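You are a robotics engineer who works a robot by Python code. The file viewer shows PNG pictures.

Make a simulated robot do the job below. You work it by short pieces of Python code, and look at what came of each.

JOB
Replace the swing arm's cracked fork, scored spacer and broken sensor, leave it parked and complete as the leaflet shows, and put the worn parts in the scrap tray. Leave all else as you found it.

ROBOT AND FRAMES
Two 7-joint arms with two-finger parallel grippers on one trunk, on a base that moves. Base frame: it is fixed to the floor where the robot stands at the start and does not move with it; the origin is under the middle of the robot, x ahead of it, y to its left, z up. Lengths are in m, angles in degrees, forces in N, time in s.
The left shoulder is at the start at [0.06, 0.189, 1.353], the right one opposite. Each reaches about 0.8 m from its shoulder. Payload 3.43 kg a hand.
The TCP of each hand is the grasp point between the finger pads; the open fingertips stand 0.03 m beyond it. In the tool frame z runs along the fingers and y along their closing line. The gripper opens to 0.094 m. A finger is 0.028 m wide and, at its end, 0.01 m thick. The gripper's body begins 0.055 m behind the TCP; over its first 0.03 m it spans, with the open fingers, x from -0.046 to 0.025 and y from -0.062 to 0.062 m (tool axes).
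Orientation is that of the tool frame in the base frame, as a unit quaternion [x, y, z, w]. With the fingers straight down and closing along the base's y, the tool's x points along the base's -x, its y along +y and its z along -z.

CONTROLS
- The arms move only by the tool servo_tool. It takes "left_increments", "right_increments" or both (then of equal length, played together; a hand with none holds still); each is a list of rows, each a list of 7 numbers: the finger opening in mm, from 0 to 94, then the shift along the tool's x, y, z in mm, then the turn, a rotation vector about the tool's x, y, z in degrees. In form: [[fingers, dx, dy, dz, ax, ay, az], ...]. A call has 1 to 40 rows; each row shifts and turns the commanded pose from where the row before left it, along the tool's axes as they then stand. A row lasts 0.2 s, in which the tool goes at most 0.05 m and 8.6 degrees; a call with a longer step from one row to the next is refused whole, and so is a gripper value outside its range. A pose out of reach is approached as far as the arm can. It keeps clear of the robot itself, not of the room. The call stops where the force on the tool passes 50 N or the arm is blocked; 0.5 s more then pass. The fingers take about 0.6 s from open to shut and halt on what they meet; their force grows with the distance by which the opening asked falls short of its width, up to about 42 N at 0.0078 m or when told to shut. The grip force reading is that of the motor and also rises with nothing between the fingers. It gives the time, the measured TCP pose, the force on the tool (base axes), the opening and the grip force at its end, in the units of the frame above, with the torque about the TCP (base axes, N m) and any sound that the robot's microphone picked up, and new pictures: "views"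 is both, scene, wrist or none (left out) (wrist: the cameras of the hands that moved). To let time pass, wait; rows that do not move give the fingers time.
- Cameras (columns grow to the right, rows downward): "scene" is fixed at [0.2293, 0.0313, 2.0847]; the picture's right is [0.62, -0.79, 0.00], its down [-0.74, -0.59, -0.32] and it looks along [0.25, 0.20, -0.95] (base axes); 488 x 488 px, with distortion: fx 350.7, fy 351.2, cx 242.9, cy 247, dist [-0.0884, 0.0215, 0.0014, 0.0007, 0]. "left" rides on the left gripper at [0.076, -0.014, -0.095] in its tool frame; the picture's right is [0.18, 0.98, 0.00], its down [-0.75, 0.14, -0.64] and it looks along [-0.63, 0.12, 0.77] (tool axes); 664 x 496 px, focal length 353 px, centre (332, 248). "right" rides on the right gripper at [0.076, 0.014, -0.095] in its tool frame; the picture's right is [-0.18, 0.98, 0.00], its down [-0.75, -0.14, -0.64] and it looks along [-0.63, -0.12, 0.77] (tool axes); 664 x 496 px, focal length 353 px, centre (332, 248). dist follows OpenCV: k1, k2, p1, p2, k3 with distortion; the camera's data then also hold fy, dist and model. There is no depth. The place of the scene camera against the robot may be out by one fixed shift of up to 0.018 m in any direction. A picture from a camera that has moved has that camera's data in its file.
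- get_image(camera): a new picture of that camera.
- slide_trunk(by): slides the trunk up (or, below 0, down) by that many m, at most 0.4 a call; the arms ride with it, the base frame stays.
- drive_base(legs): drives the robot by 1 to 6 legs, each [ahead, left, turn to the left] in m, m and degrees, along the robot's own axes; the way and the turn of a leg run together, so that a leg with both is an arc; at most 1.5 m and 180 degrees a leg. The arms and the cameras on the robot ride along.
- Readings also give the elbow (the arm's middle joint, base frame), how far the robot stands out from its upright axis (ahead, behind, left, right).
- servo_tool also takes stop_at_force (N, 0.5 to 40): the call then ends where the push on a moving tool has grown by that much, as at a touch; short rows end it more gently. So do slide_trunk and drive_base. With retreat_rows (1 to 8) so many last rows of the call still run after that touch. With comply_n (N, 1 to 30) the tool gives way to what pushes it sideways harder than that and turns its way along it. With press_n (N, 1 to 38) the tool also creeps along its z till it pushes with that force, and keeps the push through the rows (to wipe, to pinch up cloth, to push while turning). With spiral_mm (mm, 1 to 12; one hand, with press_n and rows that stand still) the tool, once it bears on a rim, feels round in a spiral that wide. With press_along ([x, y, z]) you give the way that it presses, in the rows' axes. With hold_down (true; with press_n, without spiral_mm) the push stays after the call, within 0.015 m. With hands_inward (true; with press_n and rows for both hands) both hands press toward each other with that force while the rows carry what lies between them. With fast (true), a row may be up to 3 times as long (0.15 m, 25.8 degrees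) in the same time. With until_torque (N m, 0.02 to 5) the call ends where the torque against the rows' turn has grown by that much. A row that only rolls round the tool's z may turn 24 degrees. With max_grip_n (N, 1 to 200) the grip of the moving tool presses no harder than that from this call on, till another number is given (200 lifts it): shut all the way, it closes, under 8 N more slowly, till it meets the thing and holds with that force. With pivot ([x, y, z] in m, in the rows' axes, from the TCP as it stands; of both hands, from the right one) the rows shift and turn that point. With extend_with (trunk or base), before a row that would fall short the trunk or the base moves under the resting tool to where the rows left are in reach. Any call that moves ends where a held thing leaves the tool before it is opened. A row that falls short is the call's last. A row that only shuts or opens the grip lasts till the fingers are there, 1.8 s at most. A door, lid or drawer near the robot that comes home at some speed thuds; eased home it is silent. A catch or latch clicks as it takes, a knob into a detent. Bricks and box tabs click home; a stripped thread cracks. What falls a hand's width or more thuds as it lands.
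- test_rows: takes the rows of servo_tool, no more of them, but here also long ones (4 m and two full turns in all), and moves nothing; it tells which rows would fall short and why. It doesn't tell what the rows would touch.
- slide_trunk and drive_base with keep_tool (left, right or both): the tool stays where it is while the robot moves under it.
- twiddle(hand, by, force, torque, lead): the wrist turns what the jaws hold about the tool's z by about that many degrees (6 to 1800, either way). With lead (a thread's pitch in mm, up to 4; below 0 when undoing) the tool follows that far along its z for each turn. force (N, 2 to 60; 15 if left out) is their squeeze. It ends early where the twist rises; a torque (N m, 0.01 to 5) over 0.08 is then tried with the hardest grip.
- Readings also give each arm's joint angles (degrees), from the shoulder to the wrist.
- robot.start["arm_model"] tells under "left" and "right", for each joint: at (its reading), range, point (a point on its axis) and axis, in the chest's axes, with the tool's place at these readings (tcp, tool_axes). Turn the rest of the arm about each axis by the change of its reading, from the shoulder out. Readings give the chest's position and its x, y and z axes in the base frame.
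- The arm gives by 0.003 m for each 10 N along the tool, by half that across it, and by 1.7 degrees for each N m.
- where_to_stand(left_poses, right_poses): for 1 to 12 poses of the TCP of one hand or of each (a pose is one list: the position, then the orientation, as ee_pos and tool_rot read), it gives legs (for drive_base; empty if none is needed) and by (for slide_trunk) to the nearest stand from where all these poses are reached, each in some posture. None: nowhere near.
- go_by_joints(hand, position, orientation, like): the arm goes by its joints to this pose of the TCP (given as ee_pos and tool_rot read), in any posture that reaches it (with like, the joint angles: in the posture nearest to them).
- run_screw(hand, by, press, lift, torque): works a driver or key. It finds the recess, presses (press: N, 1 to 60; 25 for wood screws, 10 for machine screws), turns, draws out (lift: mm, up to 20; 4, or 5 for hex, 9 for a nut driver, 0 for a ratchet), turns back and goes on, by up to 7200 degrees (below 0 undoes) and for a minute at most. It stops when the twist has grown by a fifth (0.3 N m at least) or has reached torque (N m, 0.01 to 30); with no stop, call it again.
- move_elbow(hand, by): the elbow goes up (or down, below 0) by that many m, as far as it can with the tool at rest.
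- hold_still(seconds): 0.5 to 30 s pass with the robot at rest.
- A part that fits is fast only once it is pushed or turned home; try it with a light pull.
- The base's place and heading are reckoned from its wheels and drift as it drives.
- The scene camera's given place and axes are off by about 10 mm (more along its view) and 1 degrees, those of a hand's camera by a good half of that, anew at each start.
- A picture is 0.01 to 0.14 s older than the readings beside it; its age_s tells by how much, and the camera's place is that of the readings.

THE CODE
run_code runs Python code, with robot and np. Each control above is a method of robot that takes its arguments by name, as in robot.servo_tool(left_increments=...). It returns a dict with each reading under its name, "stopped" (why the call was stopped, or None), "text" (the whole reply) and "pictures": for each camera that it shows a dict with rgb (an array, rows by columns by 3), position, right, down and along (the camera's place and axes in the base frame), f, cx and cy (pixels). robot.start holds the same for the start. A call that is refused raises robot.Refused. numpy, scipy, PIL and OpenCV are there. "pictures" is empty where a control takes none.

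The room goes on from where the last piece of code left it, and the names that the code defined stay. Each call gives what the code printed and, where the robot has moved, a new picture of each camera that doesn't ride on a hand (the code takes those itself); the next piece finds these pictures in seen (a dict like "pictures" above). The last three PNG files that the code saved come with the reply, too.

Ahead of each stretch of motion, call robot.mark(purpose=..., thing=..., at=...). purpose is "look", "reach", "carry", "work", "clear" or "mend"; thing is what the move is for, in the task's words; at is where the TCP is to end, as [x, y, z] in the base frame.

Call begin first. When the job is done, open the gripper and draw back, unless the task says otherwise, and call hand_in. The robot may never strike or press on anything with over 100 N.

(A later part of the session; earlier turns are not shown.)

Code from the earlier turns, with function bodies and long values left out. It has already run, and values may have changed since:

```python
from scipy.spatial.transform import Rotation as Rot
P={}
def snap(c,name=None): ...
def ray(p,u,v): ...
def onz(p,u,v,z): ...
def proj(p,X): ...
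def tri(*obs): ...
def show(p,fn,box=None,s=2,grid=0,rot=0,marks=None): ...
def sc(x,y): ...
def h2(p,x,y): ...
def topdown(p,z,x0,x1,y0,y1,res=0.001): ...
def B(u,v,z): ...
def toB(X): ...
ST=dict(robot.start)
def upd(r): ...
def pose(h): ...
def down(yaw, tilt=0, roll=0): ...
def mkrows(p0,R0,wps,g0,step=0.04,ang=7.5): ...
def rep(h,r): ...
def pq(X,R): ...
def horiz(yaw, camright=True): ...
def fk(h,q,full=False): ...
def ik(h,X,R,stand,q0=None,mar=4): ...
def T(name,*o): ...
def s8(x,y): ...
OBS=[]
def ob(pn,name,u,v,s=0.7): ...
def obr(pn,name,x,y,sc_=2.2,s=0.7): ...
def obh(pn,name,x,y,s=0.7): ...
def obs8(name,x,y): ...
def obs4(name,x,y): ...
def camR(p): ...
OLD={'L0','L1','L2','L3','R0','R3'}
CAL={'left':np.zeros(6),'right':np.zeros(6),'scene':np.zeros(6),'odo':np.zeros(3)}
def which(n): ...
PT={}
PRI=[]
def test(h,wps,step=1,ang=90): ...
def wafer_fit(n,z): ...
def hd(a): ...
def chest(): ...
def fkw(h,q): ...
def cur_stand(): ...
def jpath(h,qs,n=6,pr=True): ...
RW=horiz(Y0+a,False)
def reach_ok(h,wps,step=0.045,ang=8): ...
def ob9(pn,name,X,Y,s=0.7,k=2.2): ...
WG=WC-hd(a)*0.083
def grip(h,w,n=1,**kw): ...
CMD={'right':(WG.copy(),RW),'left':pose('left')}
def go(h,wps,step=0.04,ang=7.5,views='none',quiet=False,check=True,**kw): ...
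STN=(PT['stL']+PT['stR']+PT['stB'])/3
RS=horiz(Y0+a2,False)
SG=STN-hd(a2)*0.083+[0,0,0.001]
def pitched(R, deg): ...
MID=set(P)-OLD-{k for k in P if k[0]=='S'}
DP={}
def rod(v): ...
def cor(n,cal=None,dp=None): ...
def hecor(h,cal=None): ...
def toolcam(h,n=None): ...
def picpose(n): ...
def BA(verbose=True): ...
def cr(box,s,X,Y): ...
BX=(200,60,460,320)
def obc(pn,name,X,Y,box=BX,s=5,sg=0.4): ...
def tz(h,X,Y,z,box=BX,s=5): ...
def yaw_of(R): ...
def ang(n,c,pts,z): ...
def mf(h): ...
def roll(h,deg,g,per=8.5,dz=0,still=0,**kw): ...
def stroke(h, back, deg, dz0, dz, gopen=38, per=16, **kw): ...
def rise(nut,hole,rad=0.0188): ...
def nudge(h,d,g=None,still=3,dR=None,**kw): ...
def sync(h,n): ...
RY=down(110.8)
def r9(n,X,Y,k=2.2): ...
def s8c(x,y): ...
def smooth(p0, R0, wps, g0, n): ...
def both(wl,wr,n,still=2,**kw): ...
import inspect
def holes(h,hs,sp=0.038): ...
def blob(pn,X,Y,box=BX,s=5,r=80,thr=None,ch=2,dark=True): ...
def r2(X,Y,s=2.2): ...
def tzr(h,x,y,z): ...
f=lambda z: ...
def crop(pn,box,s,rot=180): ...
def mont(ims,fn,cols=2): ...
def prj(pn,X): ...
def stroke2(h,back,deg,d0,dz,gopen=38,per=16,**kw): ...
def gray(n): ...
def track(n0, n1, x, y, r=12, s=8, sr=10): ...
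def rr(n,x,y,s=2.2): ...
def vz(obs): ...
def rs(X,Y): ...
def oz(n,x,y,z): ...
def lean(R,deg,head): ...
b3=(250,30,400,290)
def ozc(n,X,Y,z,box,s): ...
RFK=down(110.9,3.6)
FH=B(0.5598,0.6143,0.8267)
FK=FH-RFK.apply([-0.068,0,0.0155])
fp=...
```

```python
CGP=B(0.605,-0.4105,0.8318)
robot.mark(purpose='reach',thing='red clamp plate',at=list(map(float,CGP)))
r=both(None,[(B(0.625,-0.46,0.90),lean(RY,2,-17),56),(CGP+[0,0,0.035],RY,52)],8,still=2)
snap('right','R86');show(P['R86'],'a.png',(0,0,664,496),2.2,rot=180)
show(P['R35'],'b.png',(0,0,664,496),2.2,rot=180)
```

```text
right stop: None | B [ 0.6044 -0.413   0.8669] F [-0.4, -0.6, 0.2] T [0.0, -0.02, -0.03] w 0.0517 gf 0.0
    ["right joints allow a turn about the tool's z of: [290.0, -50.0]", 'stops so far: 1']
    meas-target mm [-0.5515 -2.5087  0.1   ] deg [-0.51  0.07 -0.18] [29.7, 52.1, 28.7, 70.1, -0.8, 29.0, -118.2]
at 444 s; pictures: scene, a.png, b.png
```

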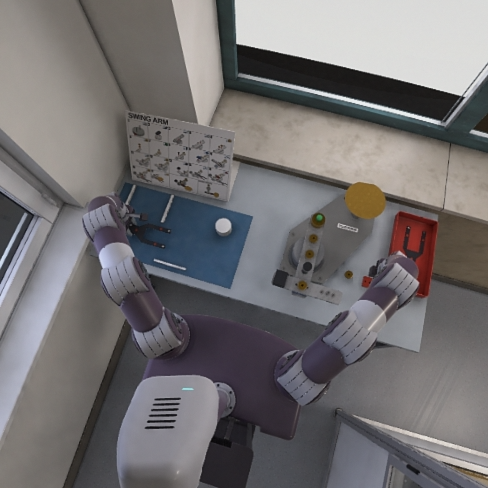

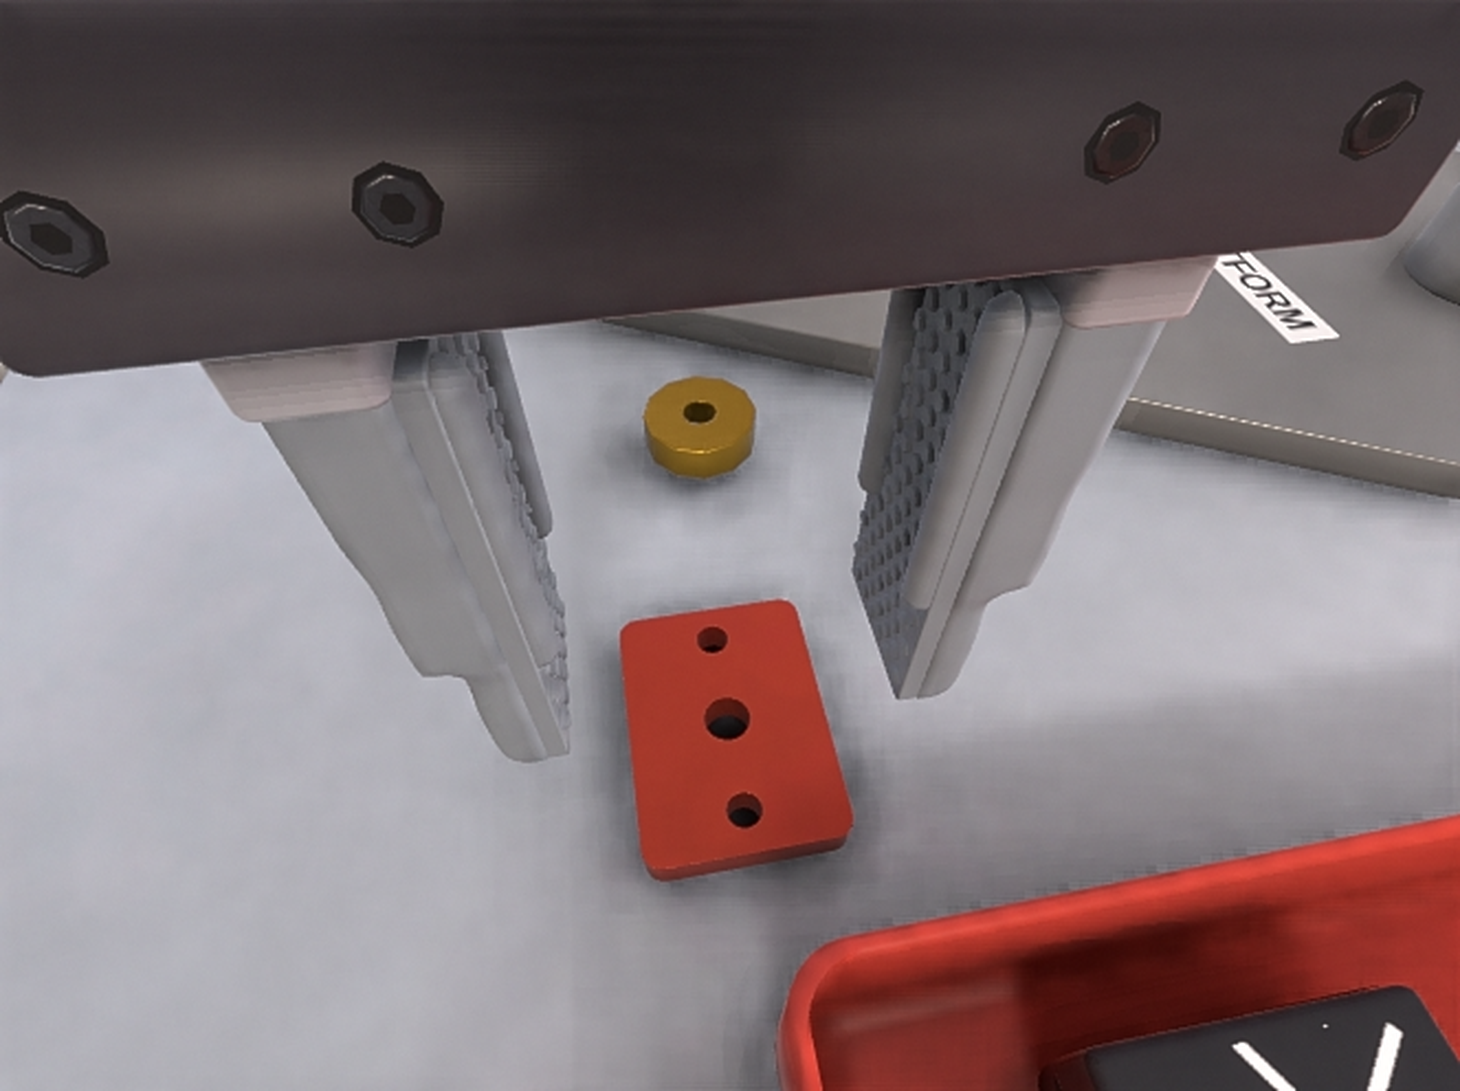

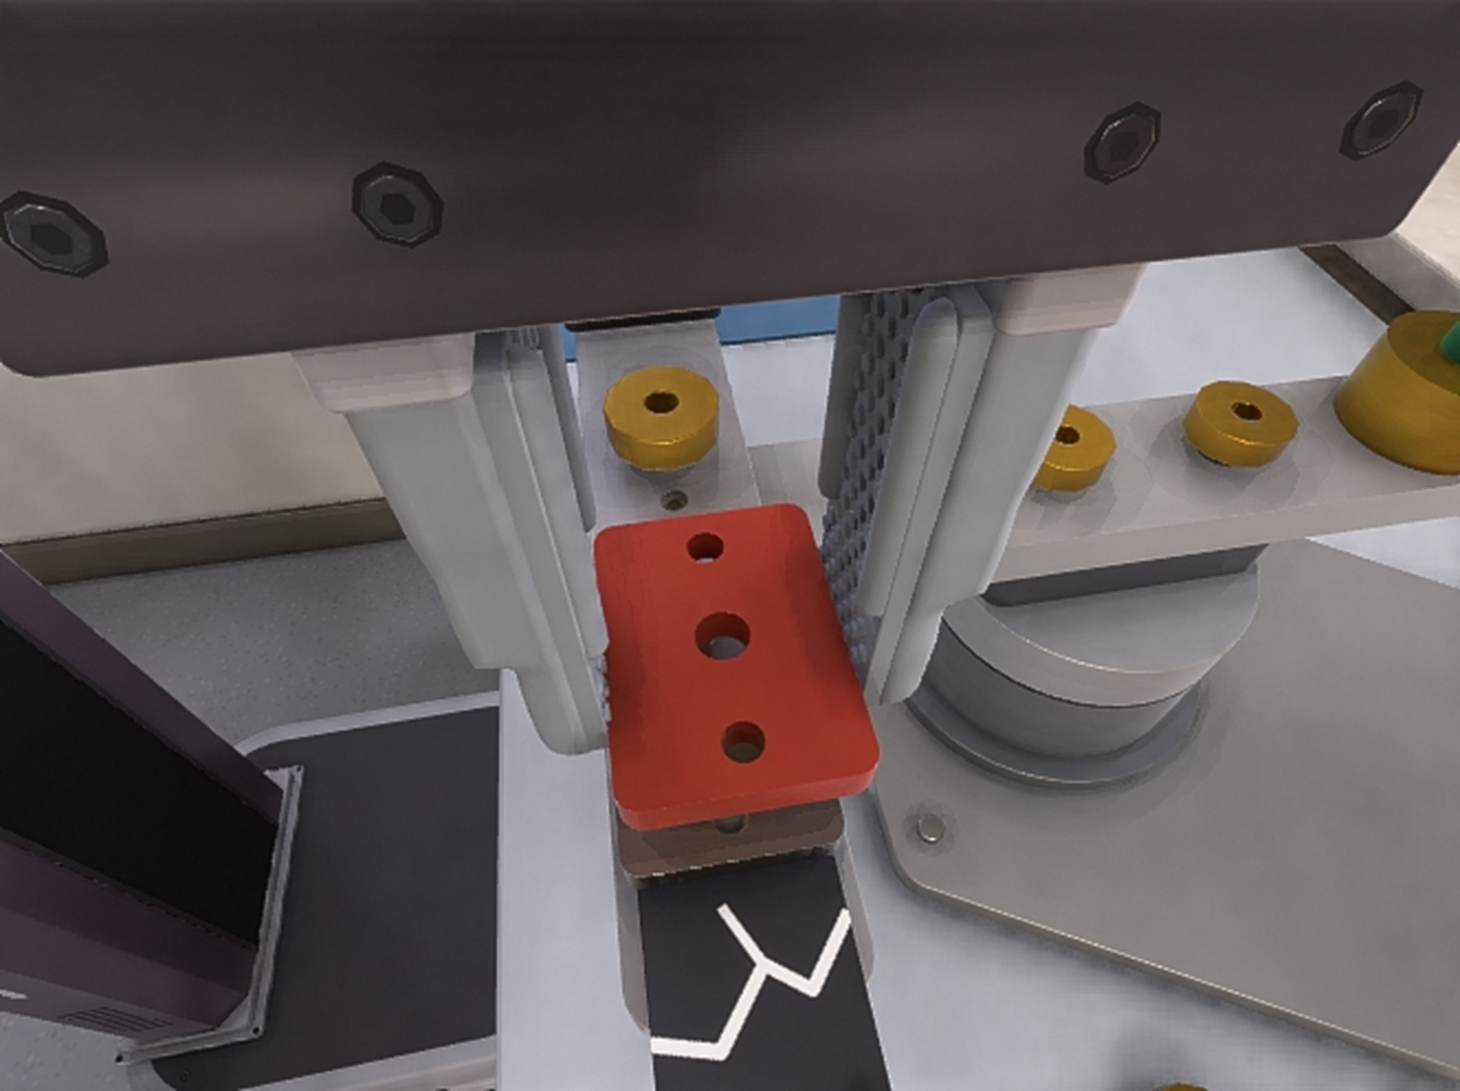

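```python
obr('R86','cb1',712,640) if False else None
for k in ['cb1','cb2','cb3','n1']: print(k,toB(PT[k]))
hs=[onz(cor('R86'),664-x/2.2-.5,496-y/2.2-.5,0.8087) for x,y in [(712,640),(727,719),(744,810)]]
d=hs[0]-hs[2];yw=np.degrees(np.arctan2(d[1],d[0]));print([toB(h) for h in hs],yw,np.linalg.norm(d))
sync('right','R86')
CGP=hs[1]+[0,0,0.0232];RC=down(yw)
r=go('right',[(CGP+[0,0,0.014],RC,50,0.012),(CGP,RC,48,0.005)],stop_at_force=5)
snap('right','R87');show(P['R87'],'a.png',BX,5,rot=180)
```

```text
cb1 [ 0.6053 -0.3913  0.8092]
cb2 [ 0.6049 -0.4102  0.8091]
cb3 [ 0.6046 -0.429   0.809 ]
n1 [ 0.6137 -0.3262  0.8161]
[array([ 0.6046, -0.3912,  0.8087]), array([ 0.6042, -0.4103,  0.8087]), array([ 0.6038, -0.4293,  0.8087])] 110.6626149725757 0.038186292981522804
right stop: None | B [ 0.6068 -0.4094  0.8306] F [0.9, 0.2, 0.1] T [-0.02, -0.02, -0.03] w 0.0486 gf 0.0
    ["right joints allow a turn about the tool's z of: [290.0, -50.0]", 'stops so far: 1']
    meas-target mm [ 2.5207  0.9195 -1.3   ] deg [ 0.41 -0.01  0.11]
at 446 s; pictures: scene, a.png
```

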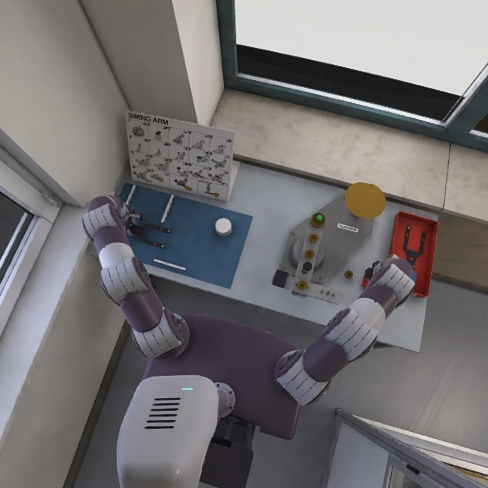

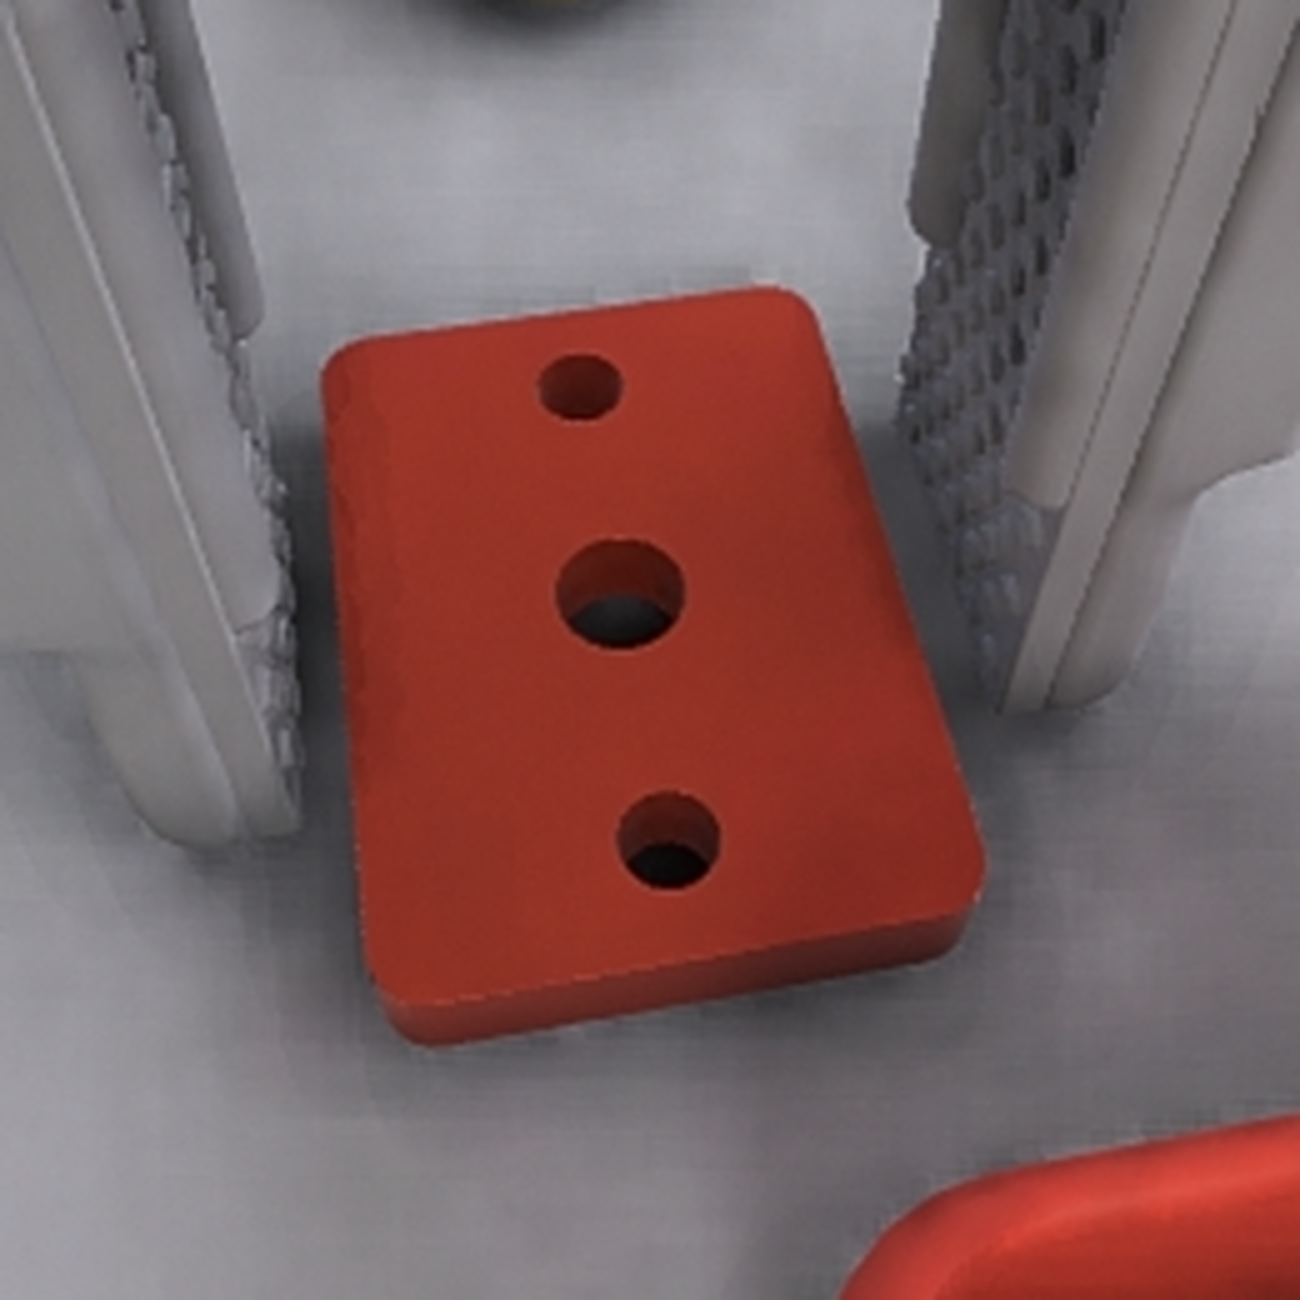

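```python
grip('right',0)
RFS=down(109.6)
FST=B(0.4860,-0.2380,0.9615)
FKS=FST-RFS.apply([-0.069,0,0.0155]);print(toB(FKS))
robot.mark(purpose='carry',thing='new fork',at=list(map(float,FKS)))
WAITR=B(0.42,-0.60,1.02)
r=both([(B(0.55,0.44,0.96),down(110.5),0),(B(0.52,0.25,1.04),down(110),0),(B(0.487,0.0,1.045),RFS,0),(FKS+B(0,0.03,0.062),RFS,0),(FKS+[0,0,0.034],RFS,0)],
       [(CGP+[0,0,0.06],RC,0),(B(0.52,-0.55,0.97),RY,0),(WAITR,RY,0)],32,still=3)
snap('left','L39');show(P['L39'],'a.png',(0,0,664,496),2.2,rot=180)
snap('right','R88');show(P['R88'],'b.png',(0,0,664,496),2.2,rot=180)
```

```text
right stop: None | B [ 0.6066 -0.4092  0.8309] F [0.3, 0.2, 0.0] T [-0.03, 0.0, 0.02] w 0.0387 gf 41.6
    ["right joints allow a turn about the tool's z of: [290.0, -50.0]", 'stops so far: 1']
[ 0.4834 -0.3069  0.977 ]
Traceback (most recent call last):
  File "code158", line 7, in <module>
    r=both([(B(0.55,0.44,0.96),down(110.5),0),(B(0.52,0.25,1.04),down(110),0),(B(0.487,0.0,1.045),RFS,0),(FKS+B(0,0.03,0.062),RFS,0),(FKS+[0,0,0.034],RFS,0)],
  File "code82", line 20, in both
    if 'every row' not in t: raise RuntimeError(t)
                             ^^^^^^^^^^^^^^^^^^^^^
RuntimeError: left hand would fall short: row 29, 30, 32 (row 29: joint 6 at its end (1 is at the shoulder); short by 0.004 m and 0.0 degrees; the last pose is in reach with the trunk moved by 0.15 m; with extend_with the robot looks for a place from which the rows are in reach)
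at 447 s; pictures: scene
```

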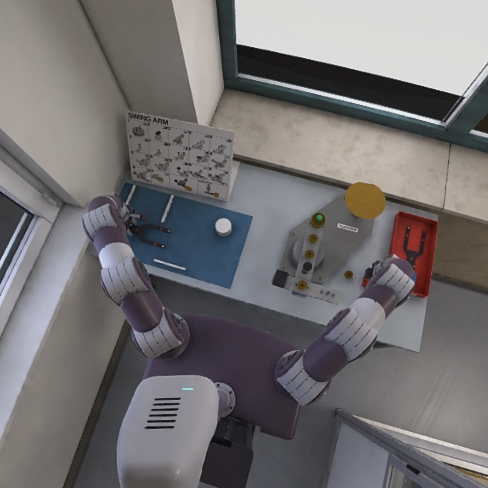

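```python
print(ST['chest position'],[ (j['range']) for j in robot.start['arm_model']['left']['joints']] if 'joints' in robot.start['arm_model']['left'] else robot.start['arm_model']['left'])
print(robot.where_to_stand(left_poses=[list(map(float,FKS+[0,0,dz]))+list(map(float,RFS.as_quat())) for dz in (0,0.035,0.06)])['text'])
```

```text
[0.1443, 0.0593, 1.204] {'at': [8.02, 12.23, 26.97, 120.74, -0.01, 20.04, -8.01], 'range': [[-129.0, 129.0], [-18.0, 155.0], [-26.0, 95.0], [2.0, 147.0], [-164.0, 164.0], [-115.0, 55.0], [-172.0, 172.0]], 'point': [[0.0584, 0.1883, -0.0994], [0.0583, 0.1883, 0.0006], [0.0914, 0.1929, 0.1558], [0.2173, 0.2106, 0.257], [0.279, 0.2193, 0.1877], [0.3417, 0.2282, 0.015], [0.3418, 0.2282, -0.055]], 'axis': [[-0.0013, -0.0004, 1.0], [-0.1394, 0.9902, 0.0002], [-0.1394, 0.9902, 0.0002], [-0.1394, 0.9902, 0.0002], [-0.3408, -0.0482, 0.9389], [-0.1393, 0.9902, 0.0003], [-0.0015, -0.0005, 1.0]], 'slides': [False, False, False, False, False, False, False], 'tcp': [0.342, 0.2283, -0.19], 'tool_axes': [[-1.0, 0.0, -0.0015], [0.0, 1.0, 0.0005], [0.0015, 0.0005, -1.0]]}
legs: [[0.0, -0.15, 0.0]]
by: 0.0
at 447 s; pictures: scene
```

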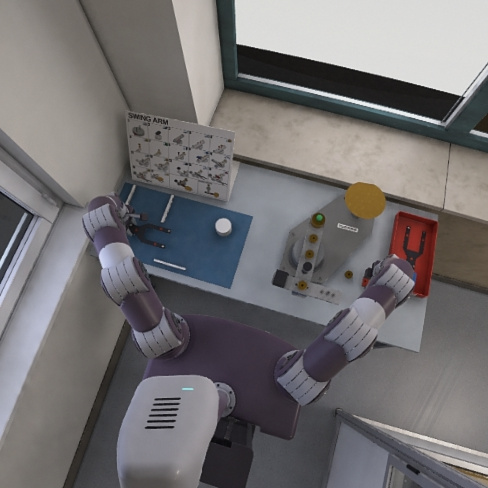

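```python
st=cur_stand();print(st)
for zc in (1.204,1.25,1.28,1.31,1.34,1.37):
    out=[]
    for X in (FKS,FKS+[0,0,0.035],FKS+B(0,0.03,0.062)):
        e,q=ik('left',X,RFS,(st[0],st[1],st[2],zc),q0=[-60,50,27,60,0,45,140],mar=1)
        out.append((round(e,1),q.round(0).astype(int).tolist()))
    print(zc,out)
for zc in (1.204,1.28,1.31,1.34):
    e,q=ik('right',B(0.614,-0.3265,0.833),RY,(st[0],st[1],st[2],zc),q0=[20,50,27,60,0,30,-110],mar=1);print('nut',zc,round(e,1),q.round(0))
```

```text
(np.float64(0.15600261746704475), np.float64(0.0014708308641392782), np.float64(21.63648866520689), np.float64(1.204))
1.204 [(np.float64(9.8), [-61, 73, -12, 63, 0, 54, 149]), (np.float64(15.3), [-61, 67, -12, 67, 0, 54, 149]), (np.float64(10.1), [-60, 61, -12, 75, 0, 54, 148])]
1.25 [(np.float64(4.7), [-61, 80, -12, 57, 0, 54, 149]), (np.float64(8.4), [-61, 74, -12, 62, 0, 54, 149]), (np.float64(1.2), [-60, 68, -12, 71, 0, 54, 148])]
1.28 [(np.float64(2.8), [-61, 85, -12, 53, 0, 54, 149]), (np.float64(5.1), [-61, 79, -12, 58, 0, 54, 149]), (np.float64(0.0), [-60, 60, 13, 53, 0, 54, 148])]
1.31 [(np.float64(2.1), [-61, 90, -12, 48, 0, 54, 149]), (np.float64(3.0), [-61, 84, -12, 54, 0, 54, 149]), (np.float64(0.0), [-60, 62, 16, 49, 0, 52, 148])]
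1.34 [(np.float64(2.8), [-61, 95, -12, 42, 0, 54, 149]), (np.float64(2.1), [-61, 89, -12, 49, 0, 54, 149]), (np.float64(0.0), [-60, 67, 16, 47, 0, 50, 148])]
1.37 [(np.float64(5.3), [-61, 101, -12, 36, 0, 54, 149]), (np.float64(2.6), [-61, 95, -12, 43, 0, 54, 149]), (np.float64(0.0), [-60, 73, 13, 46, 0, 49, 148])]
nut 1.204 0.0 [  19.   53.   33.   71.   -0.   22. -108.]
nut 1.28 0.0 [  19.   67.   34.   59.   -0.   21. -108.]
nut 1.31 0.0 [  19.   75.   30.   56.   -0.   20. -108.]
nut 1.34 0.0 [  19.   83.   24.   53.   -0.   20. -108.]
at 447 s; pictures: none, as the robot has not moved
```

```python
print(STN if len(str(STN))<600 else str(STN)[:600])
SGp=B(0.790,-0.3365,0.9345);WGp=B(0.406,-0.404,0.9573)
print(toB(SG),toB(WG))
for name,s3 in [('now',(st[0],st[1],st[2])),('-4',(st[0],st[1]-0.04,st[2])),('-6',(st[0],st[1]-0.06,st[2])),('t10',(st[0],st[1],st[2]-10)),('t8-2',(st[0],st[1]-0.02,st[2]-8))]:
  for zc in (1.204,1.26):
    S_=(*s3,zc);o=[]
    for h,X,R_,q0 in [('left',FKS+[0,0,0.035],RFS,[-60,50,27,60,0,45,140]),('right',SGp,RS,[34,100,0,70,-55,-85,98]),('right',SGp+[0,0,0.08],RS,[34,100,0,70,-55,-85,98]),('right',WGp,RW,[105,95,20,65,-125,-88,87]),('right',WGp+[0,0,0.05],RW,[105,95,20,65,-125,-88,87])]:
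        e,q=ik(h,X,R_,S_,q0=q0,mar=2);o.append((round(float(e),1),q.round(0).astype(int).tolist()))
    print(name,zc,o)
```

```text
[0.9197 0.0361 0.9342]
[ 0.7894 -0.3364  0.9343] [ 0.4055 -0.4041  0.9572]
now 1.204 [(16.9, [-61, 67, -12, 68, 0, 53, 149]), (0.0, [30, 89, -1, 73, -51, -78, 105]), (0.0, [30, 76, -2, 87, -51, -77, 106]), (0.0, [91, 61, 35, 97, -105, -86, 77]), (0.0, [91, 51, 35, 105, -105, -87, 79])]
now 1.26 [(8.7, [-61, 75, -12, 62, 0, 53, 149]), (0.0, [30, 99, 1, 57, -52, -76, 107]), (0.0, [30, 85, -2, 78, -51, -78, 105]), (0.0, [91, 74, 31, 88, -105, -86, 77]), (0.0, [91, 63, 35, 96, -105, -86, 77])]
-4 1.204 [(2.9, [-59, 63, -12, 75, 0, 53, 147]), (0.0, [25, 88, -1, 78, -46, -79, 101]), (0.0, [25, 74, -2, 92, -46, -79, 102]), (0.0, [92, 58, 43, 99, -105, -85, 71]), (0.0, [92, 47, 44, 106, -105, -85, 73])]
-4 1.26 [(0.0, [-59, 56, 20, 52, 0, 52, 147]), (0.0, [25, 98, -1, 66, -46, -78, 102]), (0.0, [25, 83, -1, 83, -46, -79, 101]), (0.0, [92, 72, 37, 91, -105, -84, 70]), (0.0, [92, 60, 42, 98, -105, -85, 71])]
-6 1.204 [(0.0, [-58, 49, 14, 65, 0, 53, 146]), (0.0, [22, 87, -1, 81, -43, -80, 99]), (0.0, [22, 73, -2, 94, -43, -79, 100]), (0.0, [92, 59, 42, 102, -105, -83, 67]), (0.0, [92, 45, 48, 107, -105, -84, 70])]
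-6 1.26 [(0.0, [-58, 51, 24, 56, 0, 49, 146]), (0.0, [22, 98, -1, 68, -44, -79, 100]), (0.0, [22, 83, -1, 85, -43, -80, 99]), (0.0, [92, 73, 38, 94, -105, -83, 66]), (0.0, [92, 61, 42, 102, -105, -83, 66])]
t10 1.204 [(6.3, [-54, 64, -12, 73, 0, 53, 152]), (0.0, [17, 92, -2, 63, -50, -72, 110]), (0.0, [17, 78, -2, 78, -50, -72, 110]), (0.0, [74, 67, 26, 104, -98, -88, 74]), (0.0, [74, 55, 30, 110, -98, -88, 76])]
t10 1.26 [(0.0, [-54, 62, 10, 55, 0, 53, 152]), (0.0, [17, 104, 0, 45, -51, -69, 114]), (0.0, [17, 88, -2, 69, -50, -73, 109]), (0.0, [74, 79, 23, 95, -98, -88, 73]), (0.0, [74, 68, 25, 103, -98, -88, 74])]
t8-2 1.204 [(1.4, [-54, 63, -12, 76, 0, 53, 150]), (0.0, [17, 90, -1, 68, -47, -74, 106]), (0.0, [17, 77, -2, 83, -47, -74, 107]), (0.0, [77, 64, 31, 104, -99, -87, 71]), (0.0, [77, 53, 33, 111, -99, -87, 73])]
t8-2 1.26 [(0.0, [-54, 55, 20, 53, 0, 52, 150]), (0.0, [17, 102, -1, 53, -48, -72, 109]), (0.0, [17, 86, -1, 73, -47, -75, 106]), (0.0, [77, 77, 27, 96, -99, -87, 70]), (0.0, [77, 65, 31, 103, -99, -87, 71])]
at 447 s; pictures: none, as the robot has not moved
```

```python
src=inspect.getsource(BA)
src=src.replace("np.concatenate([PT[n] for n in names])]","np.concatenate([PT[n] for n in names]),CAL['odo3']]").replace("'odo2':x[21:24]}","'odo2':x[21:24],'odo3':x[-3:]}").replace("x[k0:].reshape(-1,3)","x[k0:-3].reshape(-1,3)").replace("r.append(cal['odo2']/[.002,.002,.004])","r.append(cal['odo2']/[.002,.002,.004]);r.append(cal['odo3']/[.002,.002,.004])").replace("print('odo',CAL['odo'],CAL['odo2'],FP)","print('odo3',CAL['odo3'])")
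CAL['odo3']=np.zeros(3);PRE=set(P)
exec(src)
def cor(n,cal=None,dp=None):
    cal=cal or CAL
    p=dict(P[n]);c=cal[which(n)];Rc=camR(p)
    d=DP.get(n,np.zeros(6)) if dp is None else dp
    pos=p['position']+Rc@c[:3]+d[:3];Rc=rod(d[3:])@Rc@rod(c[3:])
    for grp,key in((n in OLD,'odo'),(n in OLD or n in MID,'odo2'),(n not in PRE and n[0]!='S','odo3')):
        if grp:
            o=cal[key];Ro=rod([0,0,o[2]]);c0=np.array([.2,.08,0]);pos=Ro@(pos-c0)+c0+[o[0],o[1],0];Rc=Ro@Rc
    p.update(position=pos,right=Rc[:,0],down=Rc[:,1],along=Rc[:,2]);return p
robot.mark(purpose='carry',thing='new fork',at=list(map(float,FKS)))
r=upd(robot.slide_trunk(by=0.06));rep('left',r);rep('right',r)
assert not r['stopped']
r=upd(robot.drive_base(legs=[[0,-0.06,0]]));rep('left',r);rep('right',r);print(cur_stand())
assert not r['stopped']
CMD['left']=pose('left');CMD['right']=pose('right')
WAITR=B(0.42,-0.63,1.02)
r=both([(B(0.52,0.25,1.04),down(110),0),(B(0.487,0.0,1.045),RFS,0),(FKS+B(0,0.03,0.062),RFS,0),(FKS+[0,0,0.034],RFS,0)],
       [(B(0.52,-0.58,0.98),RY,0),(WAITR,RY,0)],28,still=3)
snap('left','L39');show(P['L39'],'a.png',(0,0,664,496),2.2,rot=180)
snap('right','R88');show(P['R88'],'b.png',(0,0,664,496),2.2,rot=180)
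```

```text
left stop: None | B [0.5579 0.5205 0.9319] F [0.0, 1.2, -1.6] T [-0.06, -0.03, 0.02] w 0.0354 gf 42.3
    ['stops so far: 1']
right stop: None | B [ 0.6064 -0.4087  0.8905] F [-0.6, -0.5, -0.1] T [-0.03, -0.03, -0.03] w 0.0387 gf 41.6
    ['stops so far: 1']
left stop: None | B [0.5585 0.4559 0.934 ] F [0.2, -0.8, -1.6] T [-0.07, 0.02, 0.01] w 0.0354 gf 42.2
    ['stops so far: 1']
right stop: None | B [ 0.6057 -0.4724  0.8893] F [0.1, -1.0, -1.3] T [-0.02, 0.01, 0.02] w 0.0387 gf 42.2
    ['stops so far: 1']
(np.float64(0.1560413042199244), np.float64(-0.06144274877758156), np.float64(21.464116508092072), np.float64(1.2618))
left stop: None | B [ 0.4868 -0.3059  1.0105] F [0.4, 0.8, -2.5] T [-0.05, 0.0, -0.01] w 0.0354 gf 42.3
    ["left joints allow a turn about the tool's z of: [310.0, -20.0]", "right joints allow a turn about the tool's z of: [320.0, -20.0]", 'stops so far: 1']
    meas-target mm [ 3.4752  1.0838 -0.5   ] deg [-0.19  0.13  0.03] [-57.5, 51.9, 20.3, 60.5, 0.3, 47.2, 145.5]
right stop: None | B [ 0.4193 -0.6298  1.0207] F [-0.3, 0.1, -0.1] T [-0.04, -0.03, -0.03] w 0.0387 gf 42.4
    ["left joints allow a turn about the tool's z of: [310.0, -20.0]", "right joints allow a turn about the tool's z of: [320.0, -20.0]", 'stops so far: 1']
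    meas-target mm [-0.6844  0.2431  0.7   ] deg [ 0.32  0.06 -0.18] [61.3, 35.0, 28.6, 82.1, 0.4, 34.3, -150.7]
at 457 s; pictures: scene, a.png, b.png
```

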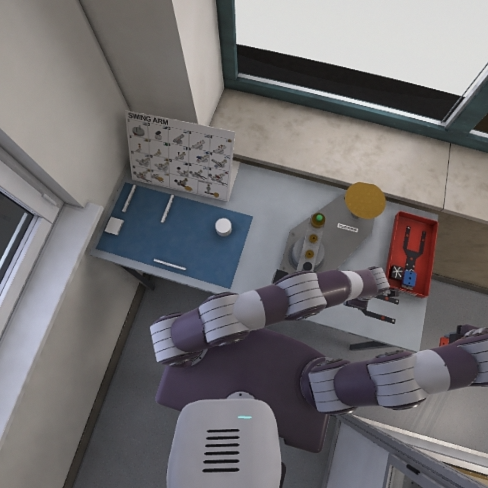

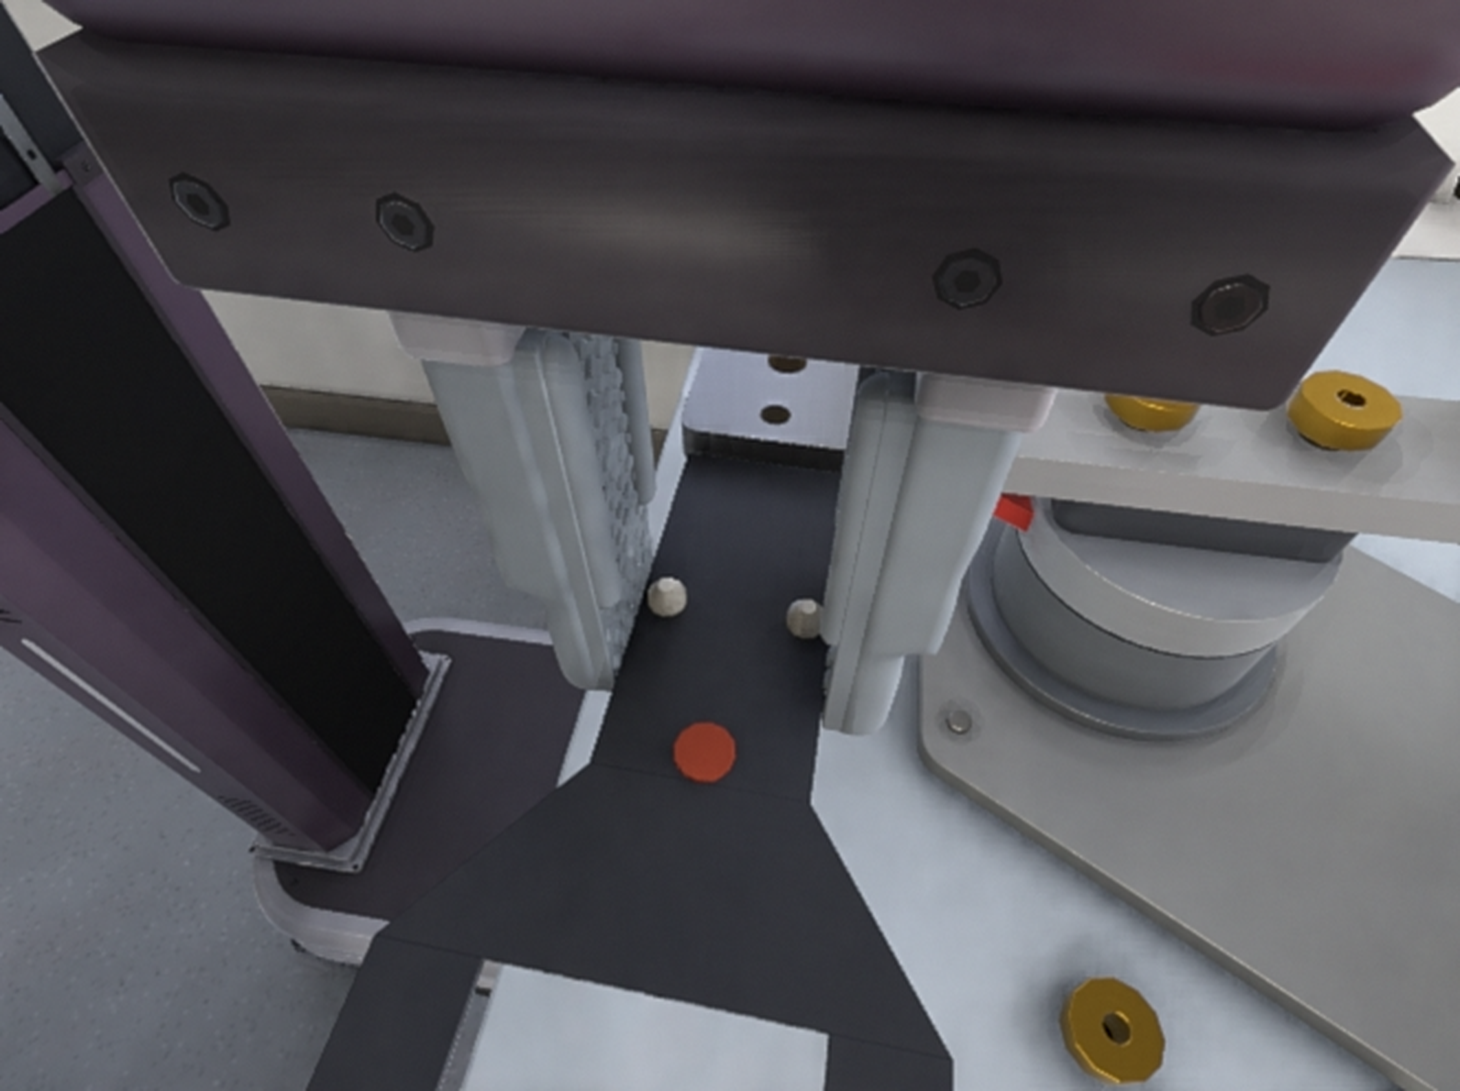

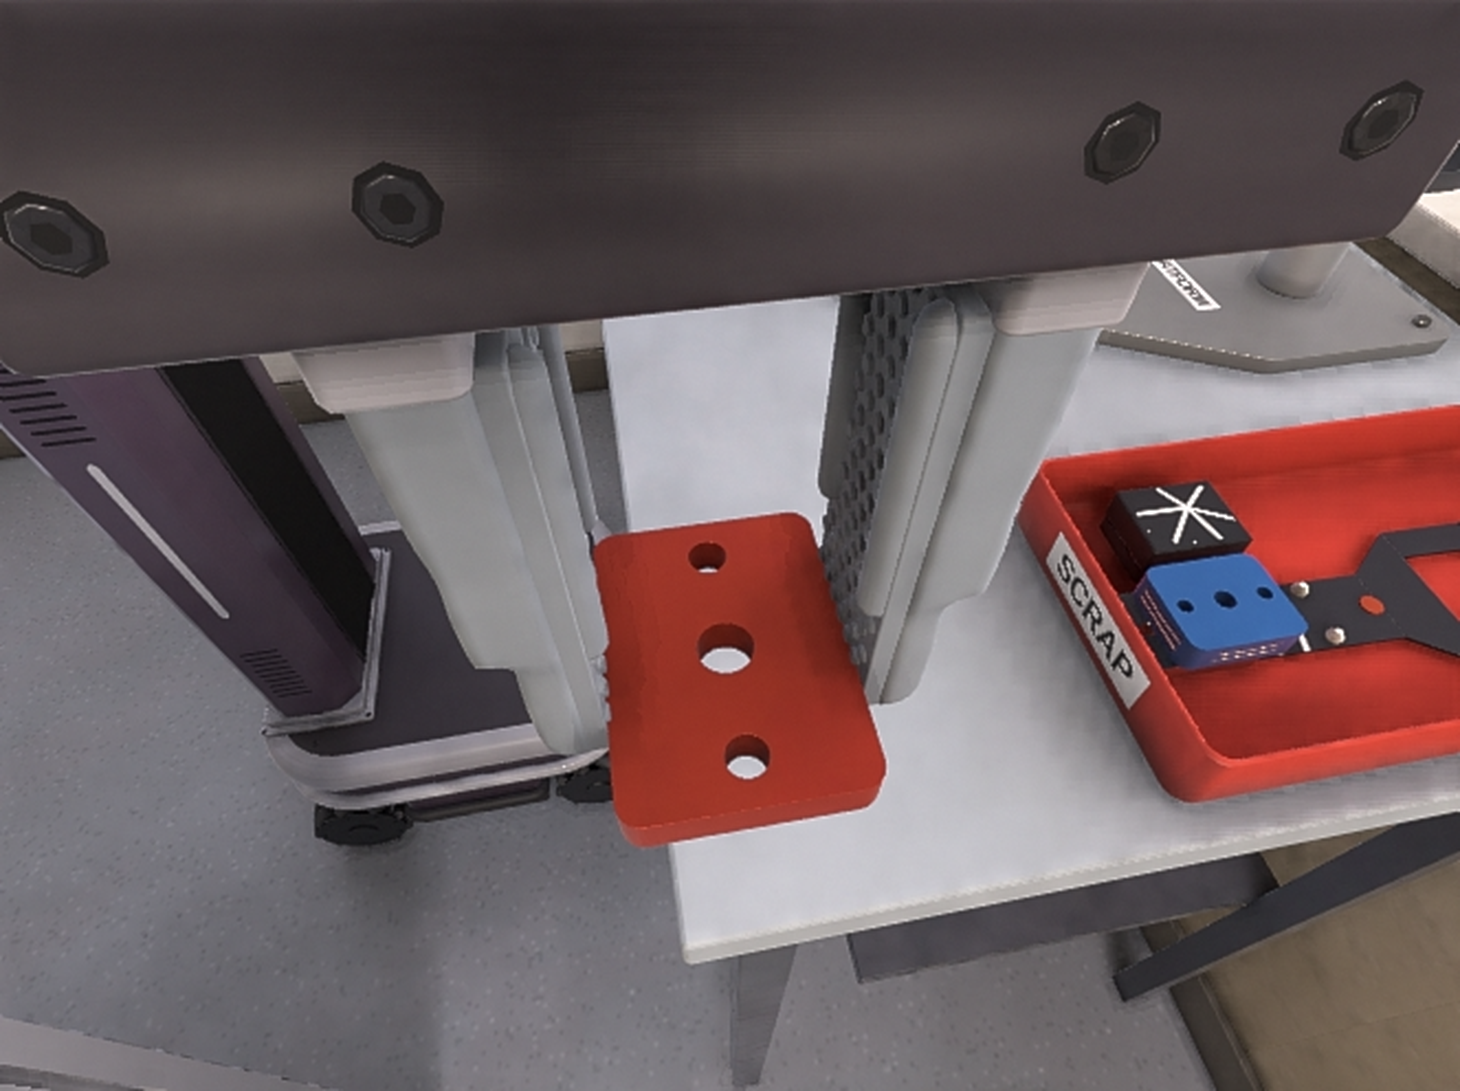

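```python
obr('L39','hn2',1352,399);obr('L39','sFR',958,719);obr('L39','n1',1116,1027)
obr('R88','sBR',1421,321)
obr('R86','n1',699,411)
obr('R81','fd1t',650,325);obr('R81','lnut2',678,473);obr('R81','hn1',250,608);obr('R81','hn2',10,645);obr('R81','sFL',502,955);obr('R81','sBL',62,1047)
PRE|={'R81','R86'}
obr('L36','fh1',772,412);obr('L36','redN',698,750);obr('L36','kL',585,762);obr('L36','kR',806,800);obr('L36','iL',474,958);obr('L36','iR',820,1036);obr('L36','oL',370,932);obr('L36','oR',944,1056)
obc('L35','kL',168,1405,b3,6);obc('L35','kR',642,1505,b3,6)
obr('L5','iL',539,685);obr('L5','iR',665,630);obr('L5','oL',492,704);obr('L5','oR',706,611);obr('L5','kR',613,573)
obr('L4','iL',427,855);obr('L4','iR',541,799);obr('L4','oL',385,873);obr('L4','oR',576,781)
PRI.append(lambda d:[(d['fst'][2]-d['fstud'][2])/.0003,(d['fd1t'][2]-d['fd1'][2])/.0003,(d['fd2t'][2]-d['fd2'][2])/.0003,(d['lnut2'][2]-d['lnut'][2])/.0004])
BA()
for k in ['fst','fd1t','fd2t','lnut2','fh1','fh2','redN','kL','kR','iL','iR','oL','oR']: print(k,toB(PT[k]).round(4))
p,R=picpose('L39');print(toB(p),yaw_of(R),toB(p+R.apply([0,0,0.1]))-toB(p))
mont([crop('L39',(270,270,370,350),8),crop('L39',(200,140,260,200),8),crop('L39',(30,290,90,350),8),crop('L39',(120,0,190,60),8)],'m2.png')
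```

```text
cost 127.6 1174 bad [('L0', 'hn2', array([-0.3,  1.6])), ('L30', 'sFR', array([-1.9, -0.2])), ('L5', 'fh2', array([1.6, 0. ])), ('R5', 'sBB', array([-0.5,  1.6])), ('R78', 'fd1t', array([0.4, 1.8]))]
left [ 0.1868  0.0269 -1.3874] [0.5967 0.0392 0.0157]
right [-2.0386  0.4823 11.2303] [ 0.9216  0.4592 -0.408 ]
scene [-9.6491  3.9313 -9.2405] [-0.6052 -0.6771  0.9238]
odo3 [-0.0013  0.0002  0.0001]
fst [ 0.4857 -0.2383  0.9779]
fd1t [ 0.4868 -0.2195  0.9689]
fd2t [ 0.485  -0.2579  0.9685]
lnut2 [ 0.4889 -0.1523  0.9692]
fh1 [0.5593 0.5952 0.8259]
fh2 [0.5596 0.6138 0.8272]
redN [0.5581 0.5199 0.8155]
kL [0.5407 0.5153 0.8145]
kR [0.576  0.5155 0.8131]
iL [0.5342 0.485  0.8137]
iR [0.5814 0.4847 0.8108]
oL [0.5186 0.4858 0.8135]
oR [0.5974 0.4853 0.8101]
[ 0.4861 -0.3048  1.0112] 109.8 [-0.0003 -0.0001 -0.1   ]
at 457 s; pictures: m2.png
```

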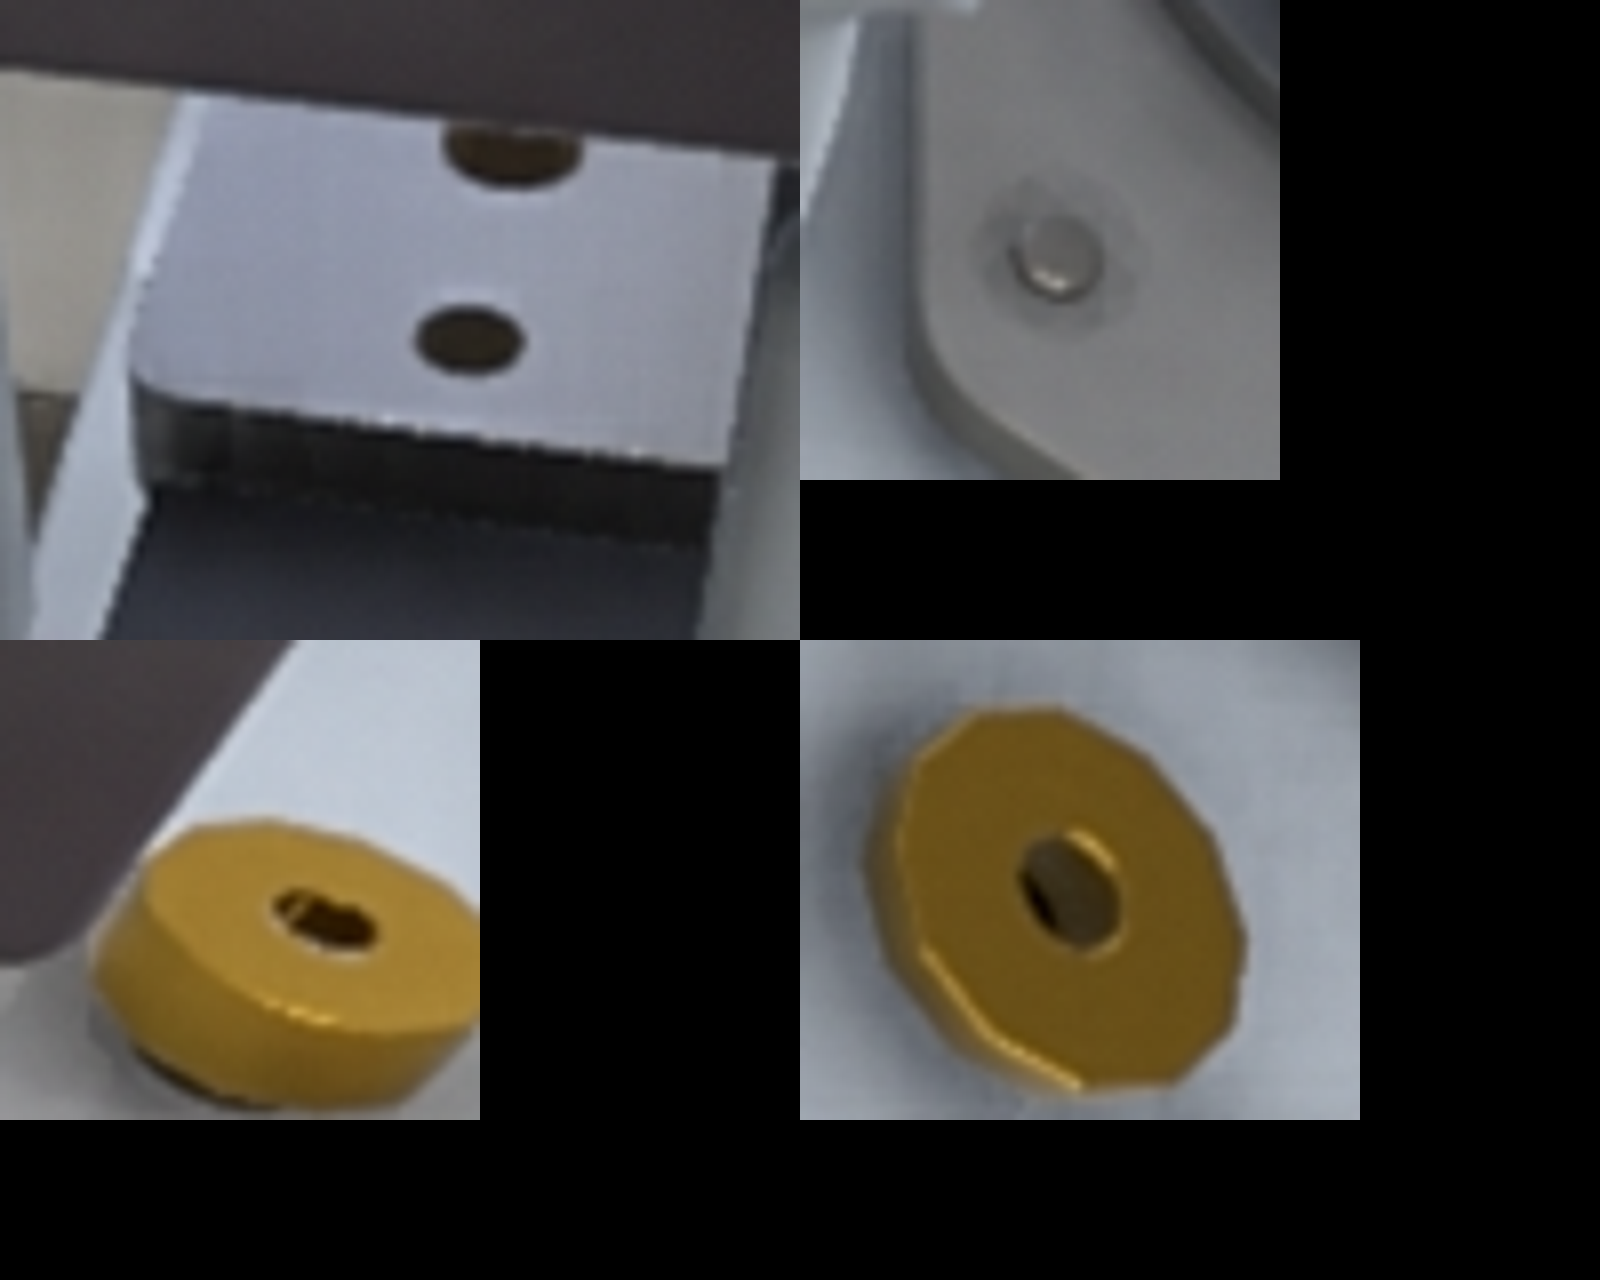

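```python
from scipy.optimize import least_squares
def tproj(h,X):
    c=toolcam(h);d=np.atleast_2d(X)-c['position'];z=d@c['along']
    return np.stack([c['cx']+c['f']*(d@c['right'])/z,c['cy']+c['f']*(d@c['down'])/z],1)
def px2(x,y): return (664-x/2.2-.5,496-y/2.2-.5)
bq=(270,270,370,350)
uv=np.array([cr(bq,8,513,149),cr(bq,8,470,341),px2(704,752),px2(591,765),px2(812,803),px2(484,961),px2(829,1037),px2(375,936),px2(952,1059)])
def model(m):
    zb,xr,xk,wk,xi,wi,wo=m
    return np.array([[0,0,0],[19,0,0],[xr,0,zb-0.5],[xk,wk,zb],[xk,-wk,zb],[xi,wi,zb],[xi,-wi,zb],[xi,wo,zb],[xi,-wo,zb]])/1000
m0=np.array([6.3,94.1,98.6,17.9,129,23.8,39.6]);ms=np.array([.7,.3,.5,.2,.6,.4,.4])
def f(x):
    R=Rot.from_rotvec(x[3:6]);X=R.apply(model(x[6:]))+x[:3]/1000
    return np.r_[((tproj('left',X)-uv)/np.array([.6,.3,.4,.7,.7,.7,.7,.7,.7])[:,None]).ravel(),(x[6:]-m0)/ms,(x[2]-15.5)/1.0,np.degrees(x[3:5])/0.7]
s=least_squares(f,np.r_[-69,0,15.5,0,0,0,m0]);x=s.x
print(x[:3].round(2),np.degrees(x[3:6]).round(2),x[6:].round(1),s.cost);cov=np.linalg.inv(s.jac.T@s.jac);print(np.sqrt(np.diag(cov))[:6])
FIN=(x[:3]/1000,Rot.from_rotvec(x[3:6]))
def forkholes(n):
    p,R=picpose(n);return [toB(p+R.apply(FIN[0]+FIN[1].apply([a,0,0.008]))).round(4) for a in(-0.019,0,0.019)]
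print(forkholes('L39'))
```

```text
[-68.92  -0.57  15.33] [ 0.   -0.09  0.12] [  6.7  94.1  99.1  17.8 129.   23.7  39.5] 6.929992714195295
[0.3656 0.1409 0.3676 0.01   0.0073 0.0019]
[array([ 0.4898, -0.217 ,  0.9878]), array([ 0.4891, -0.236 ,  0.9878]), array([ 0.4883, -0.255 ,  0.9877])]
at 457 s; pictures: none, as the robot has not moved
```

```python
sync('left','L39')
RFS=down(109.65)
FST=B(0.4859,-0.2383,0.9615)
FKS=FST-RFS.apply(FIN[0]);print(toB(FKS))
r=go('left',[(FKS+[0,0,0.0275],RFS,0,0.004),(FKS+[0,0,0.0275],RFS,0)],stop_at_force=5)
snap('left','L40')
lm={'hn2':(1352,399),'sFR':(958,719),'n1':(1116,1027)}
tr={k:track('L39','L40',*v,r=10,sr=16) for k,v in lm.items()};print(tr,track('L39','L40',775,414,r=8,sr=4))
for k,v in tr.items(): obr('L40',k,v[0],v[1])
BA();print(forkholes('L40'),toB(PT['fst']));p,R=picpose('L40');print(toB(p),yaw_of(R),toB(p+R.apply([0,0,0.1]))-toB(p))
show(P['L40'],'a.png',(0,0,664,496),2.2,rot=180)
```

```text
[ 0.4827 -0.3072  0.9768]
left stop: None | B [ 0.4827 -0.308   1.0046] F [1.2, -0.8, -1.2] T [0.03, -0.05, -0.01] w 0.0354 gf 42.2
    ["left joints allow a turn about the tool's z of: [310.0, -20.0]", 'stops so far: 1']
    meas-target mm [-0.0059 -0.851   0.2659] deg [ 0.12 -0.23 -0.11]
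{'hn2': (1370.4, 384.1, 0.99), 'sFR': (967.6, 709.1, 0.97), 'n1': (1130.3, 1018.8, 0.99)} (775.0, 414.0, 1.0)
cost 126.0 1186 bad [('L0', 'hn2', array([-0.3,  1.5])), ('L30', 'sFR', array([-1.9, -0.2])), ('L5', 'fh2', array([1.5, 0.1])), ('R5', 'sBB', array([-0.5,  1.7])), ('R78', 'fd1t', array([0.3, 1.8]))]
left [ 0.1544  0.0975 -1.4217] [0.6104 0.0494 0.0164]
right [-2.023   0.5518 11.2146] [ 0.9277  0.4612 -0.4082]
scene [-9.2508  3.7576 -8.9365] [-0.6151 -0.6949  0.9187]
odo3 [-0.0015  0.0003  0.0012]
[array([ 0.4857, -0.2193,  0.9819]), array([ 0.485 , -0.2383,  0.9819]), array([ 0.4843, -0.2573,  0.9819])] [ 0.4858 -0.238   0.9781]
[ 0.4819 -0.3072  1.0053] 109.8 [ 0.0004 -0.     -0.1   ]
at 458 s; pictures: scene, a.png
```

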